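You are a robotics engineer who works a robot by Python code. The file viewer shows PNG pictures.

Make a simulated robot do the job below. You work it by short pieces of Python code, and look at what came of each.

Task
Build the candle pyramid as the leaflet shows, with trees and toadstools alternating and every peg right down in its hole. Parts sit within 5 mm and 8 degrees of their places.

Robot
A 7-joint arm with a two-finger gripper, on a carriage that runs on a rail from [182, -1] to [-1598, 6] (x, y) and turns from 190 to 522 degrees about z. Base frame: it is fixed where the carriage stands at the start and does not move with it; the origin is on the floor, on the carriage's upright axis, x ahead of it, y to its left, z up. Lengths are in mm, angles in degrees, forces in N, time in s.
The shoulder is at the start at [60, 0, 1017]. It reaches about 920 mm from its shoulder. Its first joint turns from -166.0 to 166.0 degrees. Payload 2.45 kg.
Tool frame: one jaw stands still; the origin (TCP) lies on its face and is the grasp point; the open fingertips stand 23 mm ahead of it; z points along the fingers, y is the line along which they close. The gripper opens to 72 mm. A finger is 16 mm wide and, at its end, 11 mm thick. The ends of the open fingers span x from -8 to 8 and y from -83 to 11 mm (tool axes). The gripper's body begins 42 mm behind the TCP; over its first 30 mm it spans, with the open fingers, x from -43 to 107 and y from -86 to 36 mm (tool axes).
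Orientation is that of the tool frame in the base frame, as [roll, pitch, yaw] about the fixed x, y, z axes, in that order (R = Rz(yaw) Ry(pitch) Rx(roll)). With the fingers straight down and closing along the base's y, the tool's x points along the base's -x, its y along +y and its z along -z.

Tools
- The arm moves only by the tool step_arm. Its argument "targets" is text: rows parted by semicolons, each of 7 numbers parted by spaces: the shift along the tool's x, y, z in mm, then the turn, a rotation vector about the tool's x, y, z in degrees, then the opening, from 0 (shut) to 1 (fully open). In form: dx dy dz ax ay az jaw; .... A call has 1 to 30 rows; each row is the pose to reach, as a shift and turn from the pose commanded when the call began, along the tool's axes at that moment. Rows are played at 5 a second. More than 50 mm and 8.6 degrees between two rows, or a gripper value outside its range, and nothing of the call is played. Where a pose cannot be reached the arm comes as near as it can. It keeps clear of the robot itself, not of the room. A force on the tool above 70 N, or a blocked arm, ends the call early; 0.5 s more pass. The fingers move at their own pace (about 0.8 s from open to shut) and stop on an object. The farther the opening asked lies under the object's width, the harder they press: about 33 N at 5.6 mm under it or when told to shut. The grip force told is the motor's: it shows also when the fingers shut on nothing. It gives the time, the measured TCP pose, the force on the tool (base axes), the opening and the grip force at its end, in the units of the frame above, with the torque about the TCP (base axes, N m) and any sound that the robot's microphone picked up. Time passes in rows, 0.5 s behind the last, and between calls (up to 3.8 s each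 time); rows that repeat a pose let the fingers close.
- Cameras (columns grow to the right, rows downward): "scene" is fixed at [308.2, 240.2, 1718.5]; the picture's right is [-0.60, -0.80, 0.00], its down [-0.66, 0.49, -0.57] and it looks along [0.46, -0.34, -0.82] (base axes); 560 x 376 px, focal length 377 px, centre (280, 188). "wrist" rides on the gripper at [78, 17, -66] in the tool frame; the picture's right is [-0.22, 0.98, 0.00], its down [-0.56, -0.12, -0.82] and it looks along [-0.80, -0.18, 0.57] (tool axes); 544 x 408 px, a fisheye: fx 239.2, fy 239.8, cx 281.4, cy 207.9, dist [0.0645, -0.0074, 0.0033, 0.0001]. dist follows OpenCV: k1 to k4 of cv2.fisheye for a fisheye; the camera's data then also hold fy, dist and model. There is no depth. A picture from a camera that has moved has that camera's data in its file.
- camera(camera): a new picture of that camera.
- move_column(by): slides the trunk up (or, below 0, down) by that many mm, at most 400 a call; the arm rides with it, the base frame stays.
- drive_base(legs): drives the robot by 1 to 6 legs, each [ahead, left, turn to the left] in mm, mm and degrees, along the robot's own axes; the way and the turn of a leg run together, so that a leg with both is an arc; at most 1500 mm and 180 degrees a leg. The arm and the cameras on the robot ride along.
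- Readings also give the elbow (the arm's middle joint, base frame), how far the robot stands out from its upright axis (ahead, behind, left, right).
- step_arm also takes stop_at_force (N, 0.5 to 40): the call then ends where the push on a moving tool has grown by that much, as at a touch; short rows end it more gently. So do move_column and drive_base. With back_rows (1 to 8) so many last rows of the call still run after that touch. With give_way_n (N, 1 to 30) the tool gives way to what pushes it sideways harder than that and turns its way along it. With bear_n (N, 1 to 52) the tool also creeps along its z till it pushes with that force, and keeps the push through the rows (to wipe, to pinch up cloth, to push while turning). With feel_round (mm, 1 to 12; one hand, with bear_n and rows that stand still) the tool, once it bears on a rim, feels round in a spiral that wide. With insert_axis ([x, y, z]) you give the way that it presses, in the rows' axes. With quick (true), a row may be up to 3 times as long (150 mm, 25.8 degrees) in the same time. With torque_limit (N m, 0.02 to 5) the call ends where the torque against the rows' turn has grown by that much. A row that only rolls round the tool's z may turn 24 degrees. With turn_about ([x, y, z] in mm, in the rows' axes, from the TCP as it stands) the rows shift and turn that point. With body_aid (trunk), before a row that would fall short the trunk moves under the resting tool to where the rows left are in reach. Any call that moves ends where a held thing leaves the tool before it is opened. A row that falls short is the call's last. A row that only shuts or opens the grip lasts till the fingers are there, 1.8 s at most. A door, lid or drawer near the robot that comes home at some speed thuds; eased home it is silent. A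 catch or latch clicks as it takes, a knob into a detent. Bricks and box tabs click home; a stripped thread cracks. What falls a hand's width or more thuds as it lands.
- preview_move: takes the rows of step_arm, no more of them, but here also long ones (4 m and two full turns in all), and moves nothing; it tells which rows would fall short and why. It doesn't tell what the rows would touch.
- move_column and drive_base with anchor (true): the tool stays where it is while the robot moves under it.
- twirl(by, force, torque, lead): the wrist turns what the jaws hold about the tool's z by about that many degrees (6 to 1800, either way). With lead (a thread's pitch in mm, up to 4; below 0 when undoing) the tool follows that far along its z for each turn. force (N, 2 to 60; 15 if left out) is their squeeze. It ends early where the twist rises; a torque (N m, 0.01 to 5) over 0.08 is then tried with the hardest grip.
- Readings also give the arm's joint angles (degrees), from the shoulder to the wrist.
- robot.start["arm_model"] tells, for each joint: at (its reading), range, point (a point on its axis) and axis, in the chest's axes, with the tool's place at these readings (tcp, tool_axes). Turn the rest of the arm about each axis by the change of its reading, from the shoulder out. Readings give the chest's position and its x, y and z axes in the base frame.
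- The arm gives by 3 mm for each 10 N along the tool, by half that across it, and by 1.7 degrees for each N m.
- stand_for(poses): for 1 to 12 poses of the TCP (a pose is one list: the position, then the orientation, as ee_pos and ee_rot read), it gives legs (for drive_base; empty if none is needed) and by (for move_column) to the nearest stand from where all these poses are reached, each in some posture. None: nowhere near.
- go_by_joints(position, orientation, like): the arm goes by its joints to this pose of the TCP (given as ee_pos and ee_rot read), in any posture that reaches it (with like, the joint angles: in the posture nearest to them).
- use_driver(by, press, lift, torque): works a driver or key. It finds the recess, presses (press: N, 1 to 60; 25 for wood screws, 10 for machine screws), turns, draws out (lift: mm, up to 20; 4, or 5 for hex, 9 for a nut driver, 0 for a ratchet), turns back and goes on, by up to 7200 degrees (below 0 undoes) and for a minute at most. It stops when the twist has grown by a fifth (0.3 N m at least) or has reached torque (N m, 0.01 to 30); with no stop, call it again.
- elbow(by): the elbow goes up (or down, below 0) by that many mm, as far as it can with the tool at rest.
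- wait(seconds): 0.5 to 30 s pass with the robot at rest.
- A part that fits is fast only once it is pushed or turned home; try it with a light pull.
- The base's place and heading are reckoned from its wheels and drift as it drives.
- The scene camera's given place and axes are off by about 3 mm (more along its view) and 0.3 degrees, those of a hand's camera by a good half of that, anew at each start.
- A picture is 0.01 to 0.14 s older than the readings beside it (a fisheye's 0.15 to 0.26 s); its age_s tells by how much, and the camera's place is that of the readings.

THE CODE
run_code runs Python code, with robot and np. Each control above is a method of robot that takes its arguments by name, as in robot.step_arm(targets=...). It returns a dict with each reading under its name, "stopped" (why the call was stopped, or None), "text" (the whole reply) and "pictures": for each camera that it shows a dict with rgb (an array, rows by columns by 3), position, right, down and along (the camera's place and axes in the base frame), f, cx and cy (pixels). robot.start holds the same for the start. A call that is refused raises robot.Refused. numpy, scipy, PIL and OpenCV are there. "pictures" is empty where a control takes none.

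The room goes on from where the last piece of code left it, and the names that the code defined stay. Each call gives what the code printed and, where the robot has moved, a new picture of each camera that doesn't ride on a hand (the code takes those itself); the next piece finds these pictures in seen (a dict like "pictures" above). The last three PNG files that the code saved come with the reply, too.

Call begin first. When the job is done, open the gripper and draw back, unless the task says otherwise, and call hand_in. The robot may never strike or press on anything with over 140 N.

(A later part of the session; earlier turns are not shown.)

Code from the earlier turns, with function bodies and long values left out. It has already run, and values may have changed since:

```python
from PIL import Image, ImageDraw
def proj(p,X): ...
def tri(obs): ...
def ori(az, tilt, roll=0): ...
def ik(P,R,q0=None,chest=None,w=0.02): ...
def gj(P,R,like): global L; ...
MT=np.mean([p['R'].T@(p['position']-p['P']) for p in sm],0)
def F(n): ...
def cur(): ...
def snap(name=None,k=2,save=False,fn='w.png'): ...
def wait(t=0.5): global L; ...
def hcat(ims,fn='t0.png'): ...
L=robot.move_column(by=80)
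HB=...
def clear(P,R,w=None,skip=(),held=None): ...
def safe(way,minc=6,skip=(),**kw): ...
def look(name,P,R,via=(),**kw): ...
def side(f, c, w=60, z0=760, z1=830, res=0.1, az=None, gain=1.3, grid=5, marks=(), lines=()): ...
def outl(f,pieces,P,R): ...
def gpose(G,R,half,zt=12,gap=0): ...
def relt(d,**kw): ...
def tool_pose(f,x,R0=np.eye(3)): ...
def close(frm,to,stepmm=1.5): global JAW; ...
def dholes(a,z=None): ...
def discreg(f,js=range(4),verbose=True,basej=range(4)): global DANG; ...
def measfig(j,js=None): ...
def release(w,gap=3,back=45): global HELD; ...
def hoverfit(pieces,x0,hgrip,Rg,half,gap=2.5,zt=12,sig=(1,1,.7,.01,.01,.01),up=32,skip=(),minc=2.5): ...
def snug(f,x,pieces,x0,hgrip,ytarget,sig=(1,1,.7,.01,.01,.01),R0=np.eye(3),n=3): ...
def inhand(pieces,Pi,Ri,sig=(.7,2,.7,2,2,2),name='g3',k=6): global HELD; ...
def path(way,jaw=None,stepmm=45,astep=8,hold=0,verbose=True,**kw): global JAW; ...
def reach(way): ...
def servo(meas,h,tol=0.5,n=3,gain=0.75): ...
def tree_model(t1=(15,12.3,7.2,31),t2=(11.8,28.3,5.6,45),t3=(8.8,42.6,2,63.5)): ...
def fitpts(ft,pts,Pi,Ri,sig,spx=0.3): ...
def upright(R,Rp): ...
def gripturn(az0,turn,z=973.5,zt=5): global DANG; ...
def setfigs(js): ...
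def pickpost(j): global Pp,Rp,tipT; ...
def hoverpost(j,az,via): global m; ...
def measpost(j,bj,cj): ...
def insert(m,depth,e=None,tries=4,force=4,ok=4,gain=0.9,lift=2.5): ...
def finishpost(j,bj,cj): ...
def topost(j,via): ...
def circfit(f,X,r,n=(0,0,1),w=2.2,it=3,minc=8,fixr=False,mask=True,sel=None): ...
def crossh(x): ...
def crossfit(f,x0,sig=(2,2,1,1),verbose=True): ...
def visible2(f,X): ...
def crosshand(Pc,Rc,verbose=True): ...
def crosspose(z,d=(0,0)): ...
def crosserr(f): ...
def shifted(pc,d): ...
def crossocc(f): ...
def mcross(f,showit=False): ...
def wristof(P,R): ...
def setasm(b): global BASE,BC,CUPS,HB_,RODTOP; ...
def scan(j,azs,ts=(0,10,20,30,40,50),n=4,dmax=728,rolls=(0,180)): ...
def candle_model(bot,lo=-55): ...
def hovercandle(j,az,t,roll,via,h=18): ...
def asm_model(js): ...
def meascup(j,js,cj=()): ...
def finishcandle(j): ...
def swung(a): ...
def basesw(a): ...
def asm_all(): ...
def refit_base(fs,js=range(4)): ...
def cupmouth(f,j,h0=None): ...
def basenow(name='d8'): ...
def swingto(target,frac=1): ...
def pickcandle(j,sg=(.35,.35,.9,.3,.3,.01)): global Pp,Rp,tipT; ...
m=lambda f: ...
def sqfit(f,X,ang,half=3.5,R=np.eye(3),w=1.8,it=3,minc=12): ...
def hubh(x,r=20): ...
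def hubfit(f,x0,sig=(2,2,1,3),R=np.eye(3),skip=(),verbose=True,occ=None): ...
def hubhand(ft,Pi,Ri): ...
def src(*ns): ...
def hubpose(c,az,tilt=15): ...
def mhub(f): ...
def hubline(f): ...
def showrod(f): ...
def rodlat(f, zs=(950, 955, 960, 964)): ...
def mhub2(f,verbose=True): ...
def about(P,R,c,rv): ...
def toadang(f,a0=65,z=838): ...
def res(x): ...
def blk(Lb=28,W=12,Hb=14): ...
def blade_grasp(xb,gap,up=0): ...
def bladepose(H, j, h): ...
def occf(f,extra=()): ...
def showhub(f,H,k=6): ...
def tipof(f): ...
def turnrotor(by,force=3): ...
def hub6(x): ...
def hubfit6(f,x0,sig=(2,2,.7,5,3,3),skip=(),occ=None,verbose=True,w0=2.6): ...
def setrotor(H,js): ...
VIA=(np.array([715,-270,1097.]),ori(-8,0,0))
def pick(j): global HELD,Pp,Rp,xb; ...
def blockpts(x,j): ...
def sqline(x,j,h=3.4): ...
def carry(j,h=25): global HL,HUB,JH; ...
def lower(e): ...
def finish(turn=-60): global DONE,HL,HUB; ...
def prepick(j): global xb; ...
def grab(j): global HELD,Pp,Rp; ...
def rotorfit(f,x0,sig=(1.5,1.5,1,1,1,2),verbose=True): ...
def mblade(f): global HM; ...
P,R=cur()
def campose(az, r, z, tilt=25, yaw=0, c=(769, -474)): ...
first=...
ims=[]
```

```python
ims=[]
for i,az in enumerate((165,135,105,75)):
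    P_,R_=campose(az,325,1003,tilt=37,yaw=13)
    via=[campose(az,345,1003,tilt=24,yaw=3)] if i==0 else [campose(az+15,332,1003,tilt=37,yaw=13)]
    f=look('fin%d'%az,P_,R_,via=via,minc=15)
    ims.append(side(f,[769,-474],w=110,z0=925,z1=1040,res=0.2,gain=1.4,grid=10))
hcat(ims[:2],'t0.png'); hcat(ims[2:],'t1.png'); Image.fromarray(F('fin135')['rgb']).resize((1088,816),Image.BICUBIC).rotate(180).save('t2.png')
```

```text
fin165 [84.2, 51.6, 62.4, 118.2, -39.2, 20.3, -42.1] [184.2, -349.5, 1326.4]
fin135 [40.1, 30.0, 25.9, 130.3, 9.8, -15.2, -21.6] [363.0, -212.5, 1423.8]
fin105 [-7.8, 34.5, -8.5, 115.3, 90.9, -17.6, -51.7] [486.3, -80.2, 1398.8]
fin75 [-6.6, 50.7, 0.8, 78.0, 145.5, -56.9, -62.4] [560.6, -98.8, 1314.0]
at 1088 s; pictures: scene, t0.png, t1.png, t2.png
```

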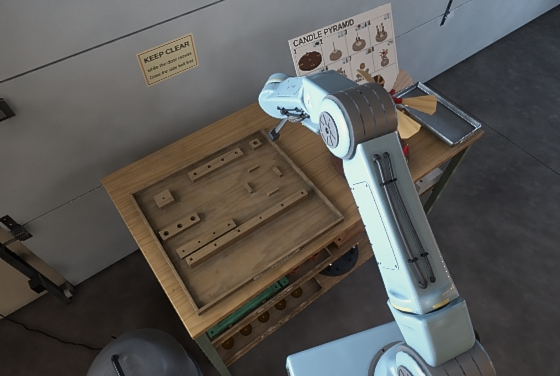

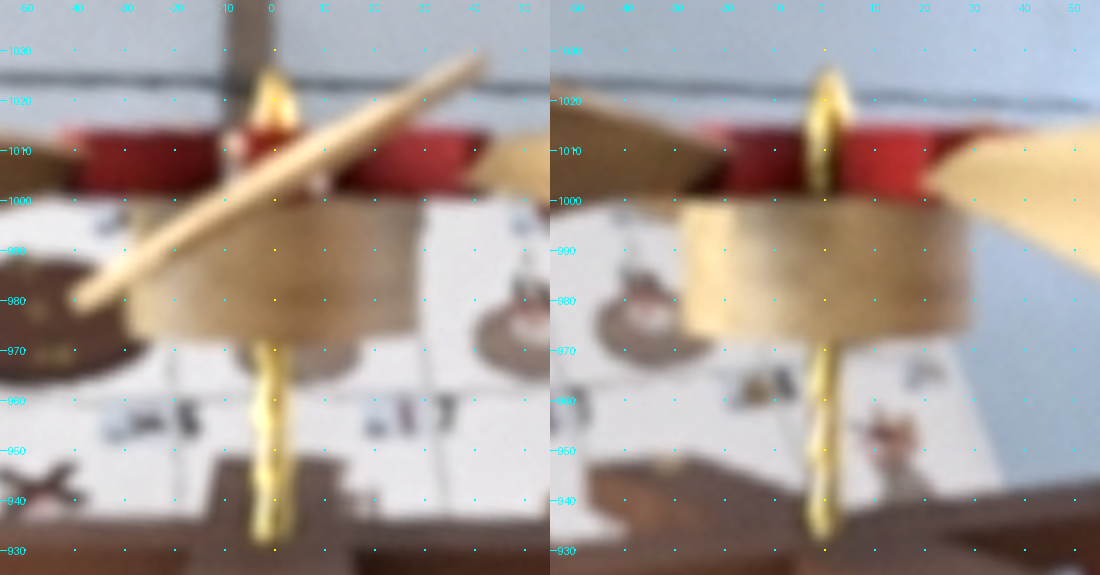

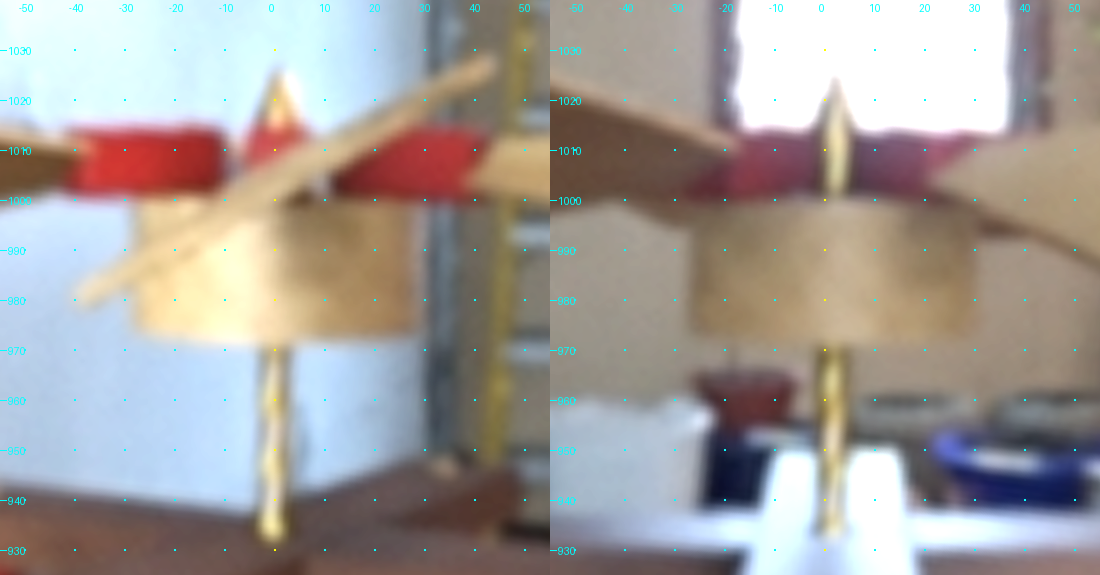

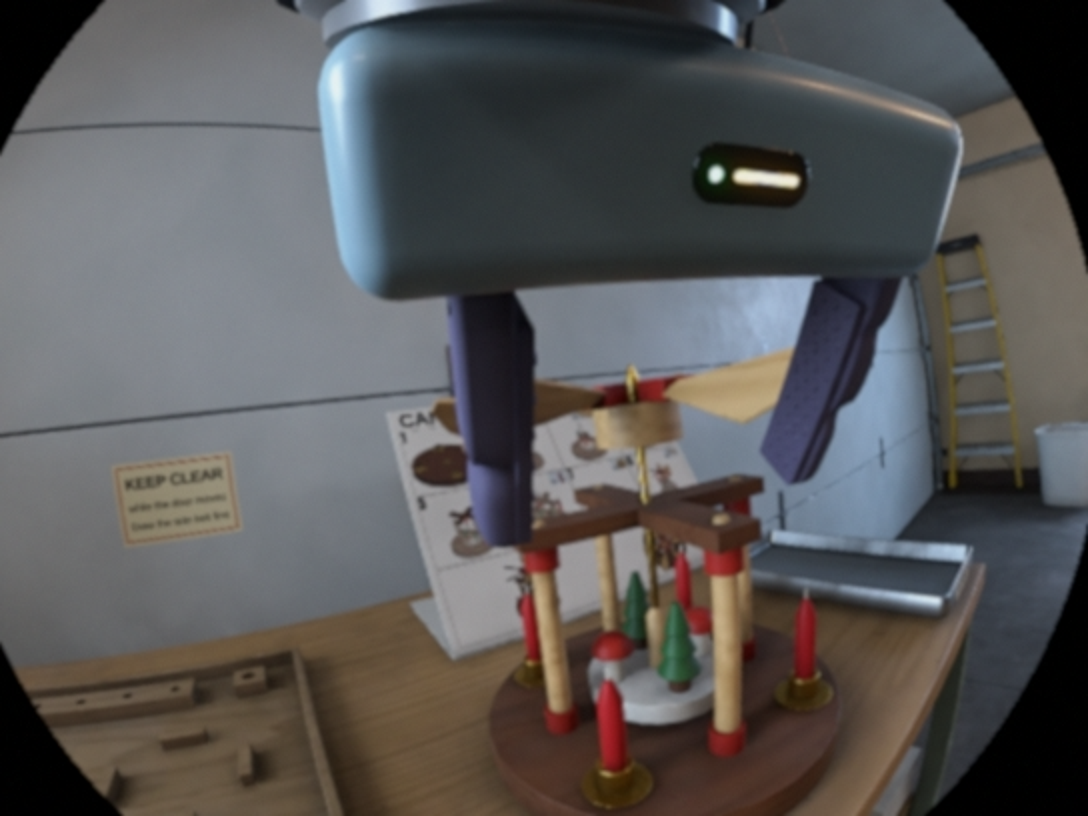

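```python
print(HB.keys())
ims=[]
for i,az in enumerate((80,112,145)):
    P_,R_=campose(az,300,880,tilt=32,yaw=13)
    via=[campose(75,330,890,tilt=35,yaw=13)] if i==0 else [campose(az-16,308,880,tilt=32,yaw=13)]
    f=look('low%d'%az,P_,R_,via=via,minc=15)
    side(f,[769,-474],w=260,z0=735,z1=965,res=0.25,gain=1.3,grid=20).save('t%d.png'%i)
```

```text
dict_keys(['body', 'flange', 'cam', 'strut', 'wrist'])
low80 [-3.1, 60.4, 0.8, 82.5, 132.5, -39.5, -60.6] [589.2, -128.3, 1253.0]
low112 [8.6, 49.9, 5.1, 114.9, 48.0, -23.6, -19.2] [528.6, -178.2, 1321.4]
low145 [45.2, 50.9, 24.3, 122.6, -1.8, -18.9, -29.6] [389.6, -321.1, 1317.9]
at 1094 s; pictures: scene, t0.png, t1.png, t2.png
```

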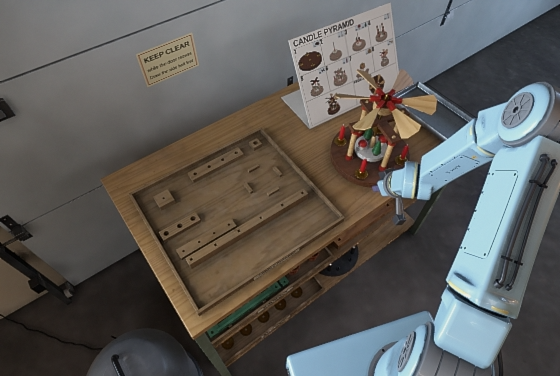

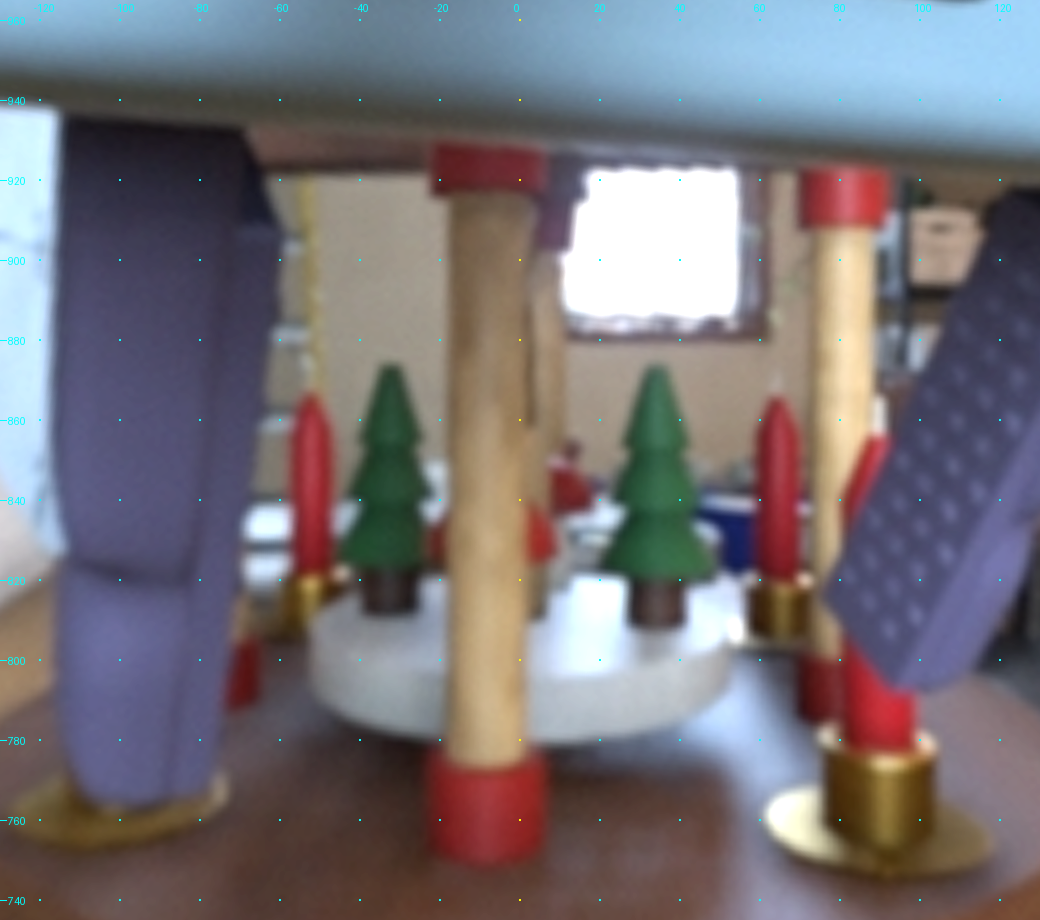

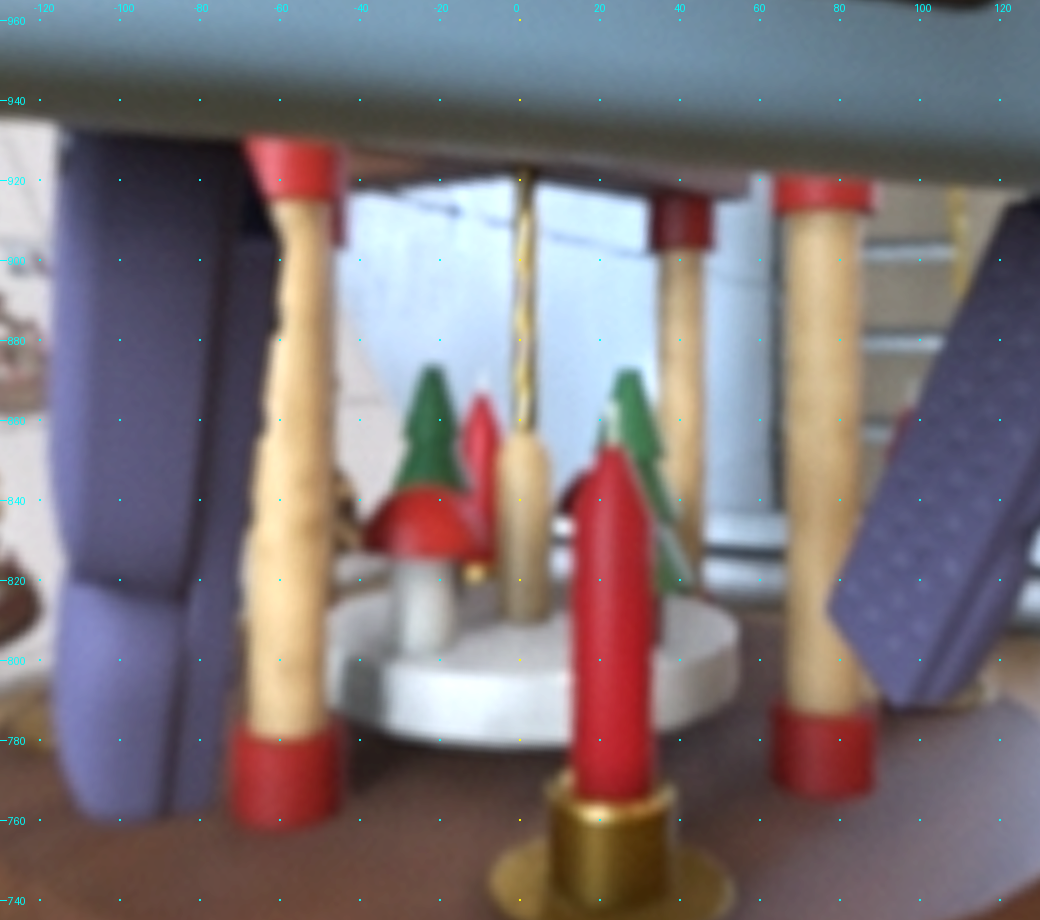

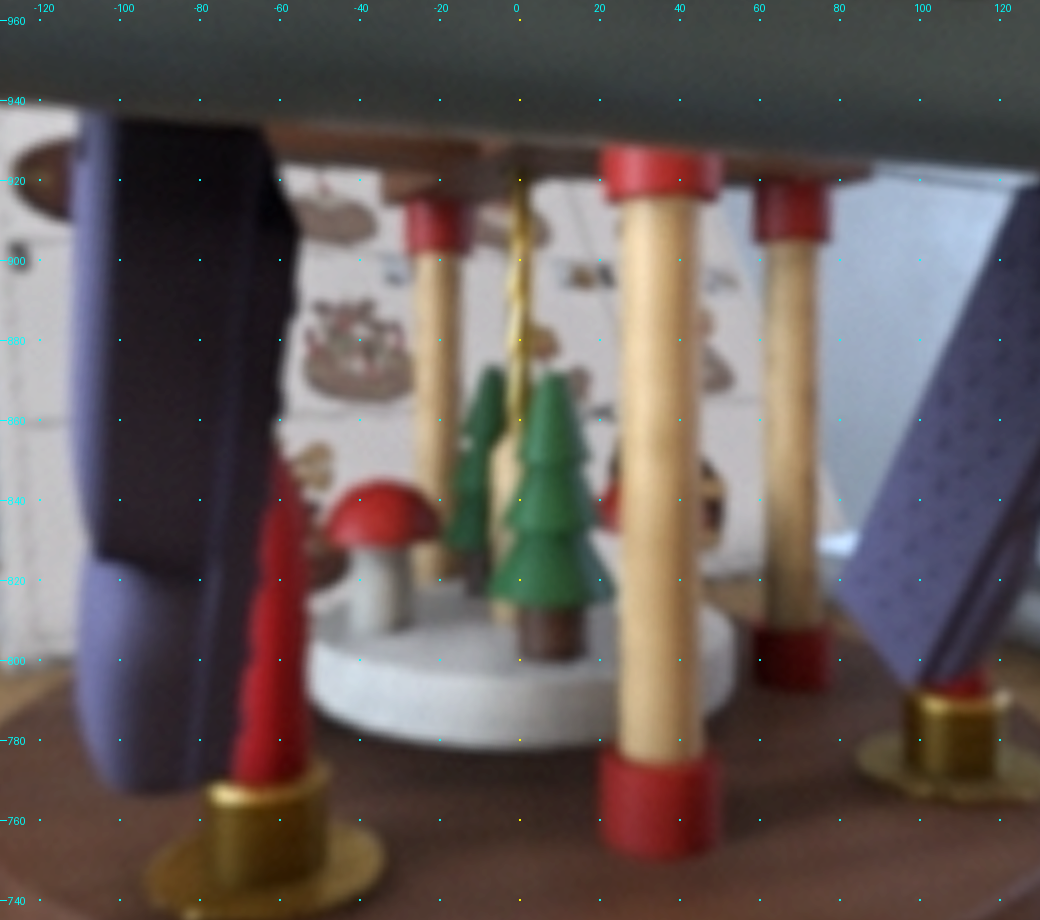

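```python
def sidepix(f,px,py,c=(769,-474),w=260,z1=965,res=0.25):
    c=np.array([c[0],c[1],0.]); d=c-f['position']; d[2]=0; d/=np.linalg.norm(d); e=np.array([d[1],-d[0],0])
    return (f,*proj(f,c+(px*res-w/2)*e+[0,0,z1-py*res]))
A,B,C=F('low80'),F('low112'),F('low145')
def rep(nm,obs):
    X,r=tri([sidepix(*o) for o in obs]); print(nm,X.round(1),'r %.1f ang %.1f'%(np.hypot(X[0]-769,X[1]+474),np.degrees(np.arctan2(X[1]+474,X[0]-769))),r); return X
t1=rep('tree near',[(A,657,364),(B,628,369),(C,555,371)])
t2=rep('tree far',[(A,390,363),(B,433,365),(C,491,366)])
print('tree line',np.degrees(np.arctan2(*(t1-t2)[1::-1])))
rep('candle 120',[(A,879,433),(B,611,446)])
rep('candle -60',[(A,313,393),(B,482,393)])
rep('candle 210',[(A,778,396),(B,908,405)])
p1=rep('post 165 collar top',[(A,843,226),(B,824,210),(C,661,197)])
p2=rep('post 75 collar top',[(A,489,193),(B,300,199)])
p3=rep('post 255 collar top',[(A,549,250),(B,682,249),(C,793,241)])
print('post line',np.degrees(np.arctan2(*(p2-p3)[1::-1])))
```

```text
tree near [ 737.2 -461.4  873.6] r 34.2 ang 158.3 [0.58, 0.24, 0.35]
tree far [ 800.  -486.4  873.3] r 33.4 ang -21.8 [0.89, 0.78, 0.81]
tree line 158.28157721587766
candle 120 [ 717.5 -386.   863. ] r 101.9 ang 120.3 [0.35, 0.35]
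candle -60 [ 818.9 -564.5  862.3] r 103.3 ang -61.1 [0.31, 0.31]
candle 210 [ 679.9 -523.8  862.7] r 102.1 ang -150.8 [0.29, 0.29]
post 165 collar top [ 692.3 -453.   907.5] r 79.5 ang 164.7 [0.52, 0.46, 0.46]
post 75 collar top [ 788.1 -402.8  908.4] r 73.7 ang 74.9 [0.08, 0.08]
post 255 collar top [ 746.1 -547.7  907.1] r 77.2 ang -107.2 [0.52, 0.05, 0.53]
post line 73.826743781197
at 1094 s; pictures: none, as the robot has not moved
```

```python
P,R=cur()
safe([campose(135,350,900,tilt=25,yaw=10),([600,-170,960],ori(-40,15,180)),([560,-40,1050],ori(-35,10,180))],minc=15,jaw=1.0)
wait(3); f=snap('final'); print(L['gripper_width'],L['wrist_force'],L['joint angles'],L.get('sound'))
Image.fromarray(f['rgb']).resize((1088,816),Image.BICUBIC).rotate(180).save('t0.png')
s=robot.camera(camera='scene')['pictures']['scene']
Image.fromarray(s['rgb']).crop((280,0,500,200)).resize((1100,1000),Image.BICUBIC).save('t1.png')
```

```text
pos [558.8, -39.5, 1050.4] rot [-179.7, 9.8, 145.0] F [0.0, -0.4, 0.2] M [0.01, 0.01, -0.01] w 72.0 gf 0.1 stop None
72.0 [-0.2, -0.5, -1.2] [-54.8, 10.4, -38.7, 139.6, -4.1, 28.0, 22.3] None
at 1099 s; pictures: scene, t0.png, t1.png
```

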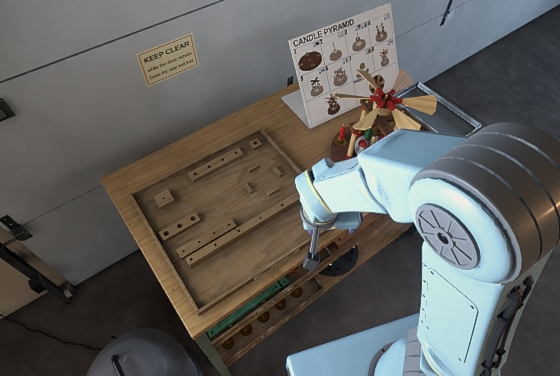

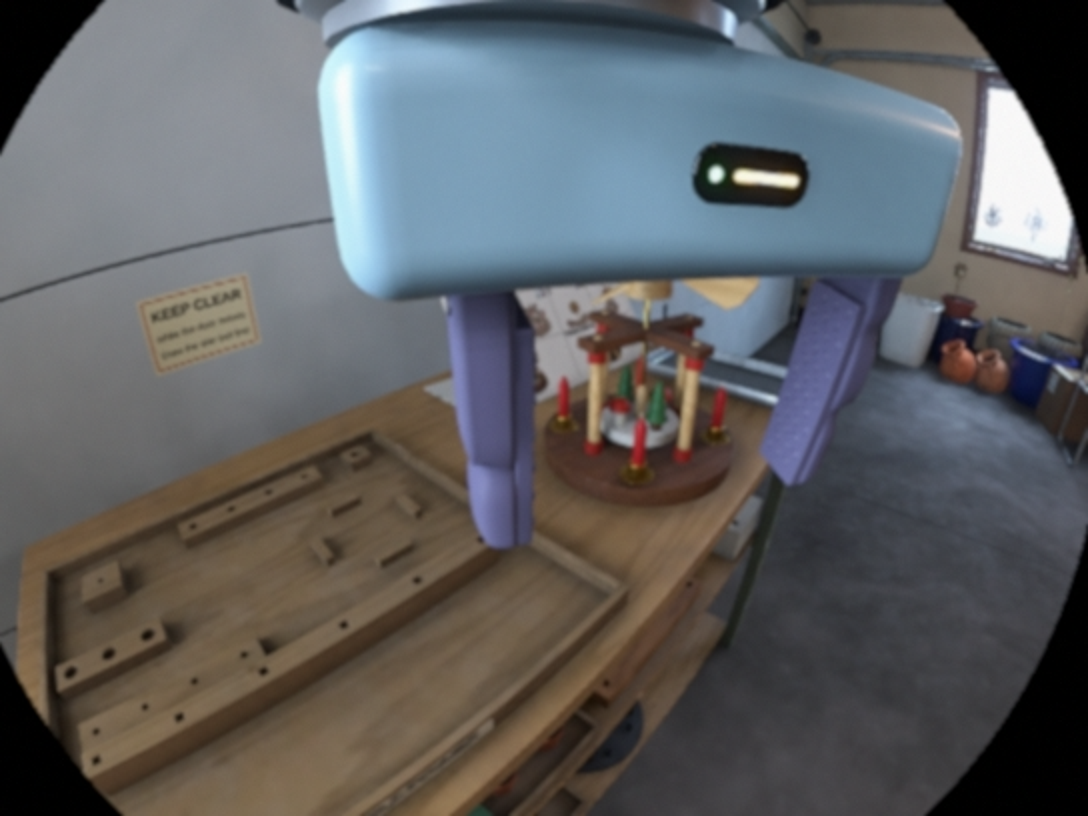

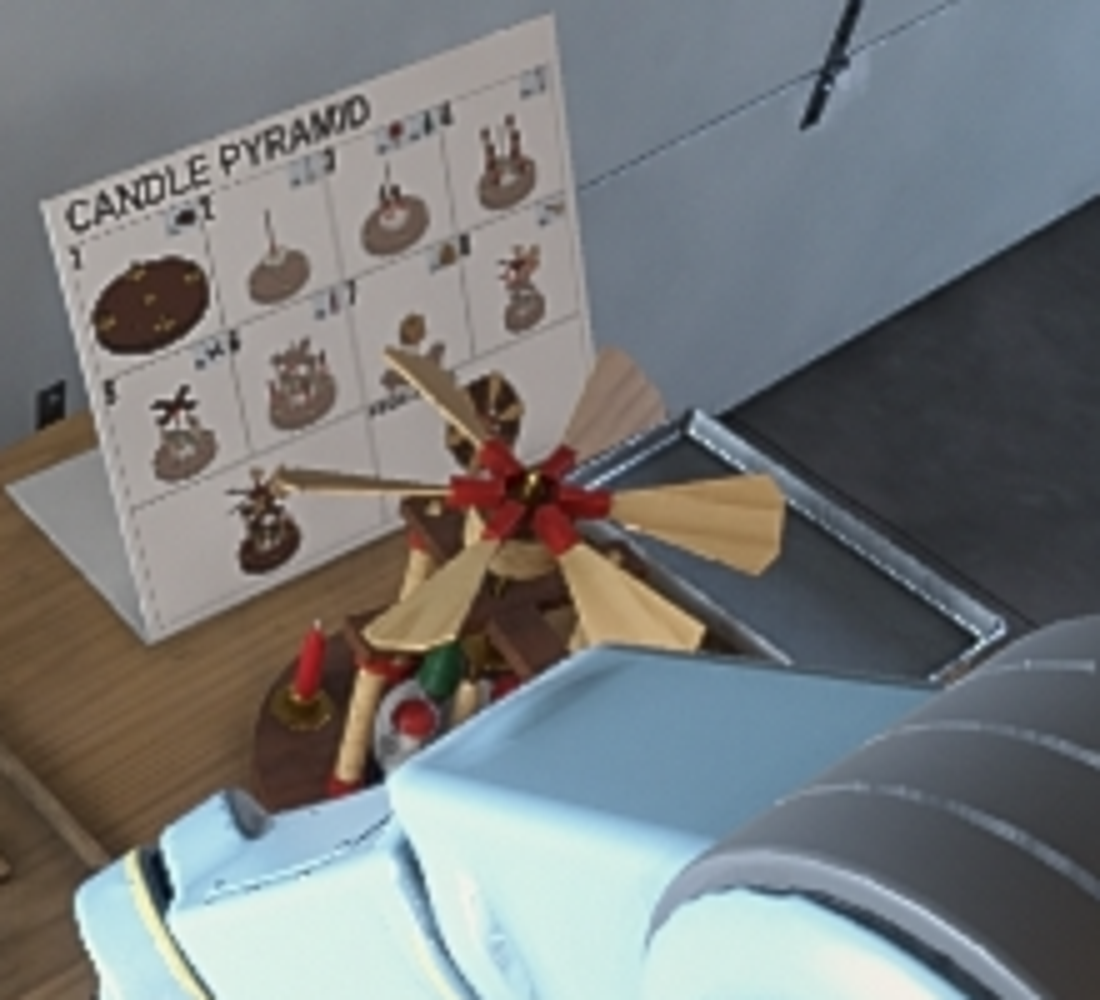

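Request:
hand_in()

```text
Handed in.
```

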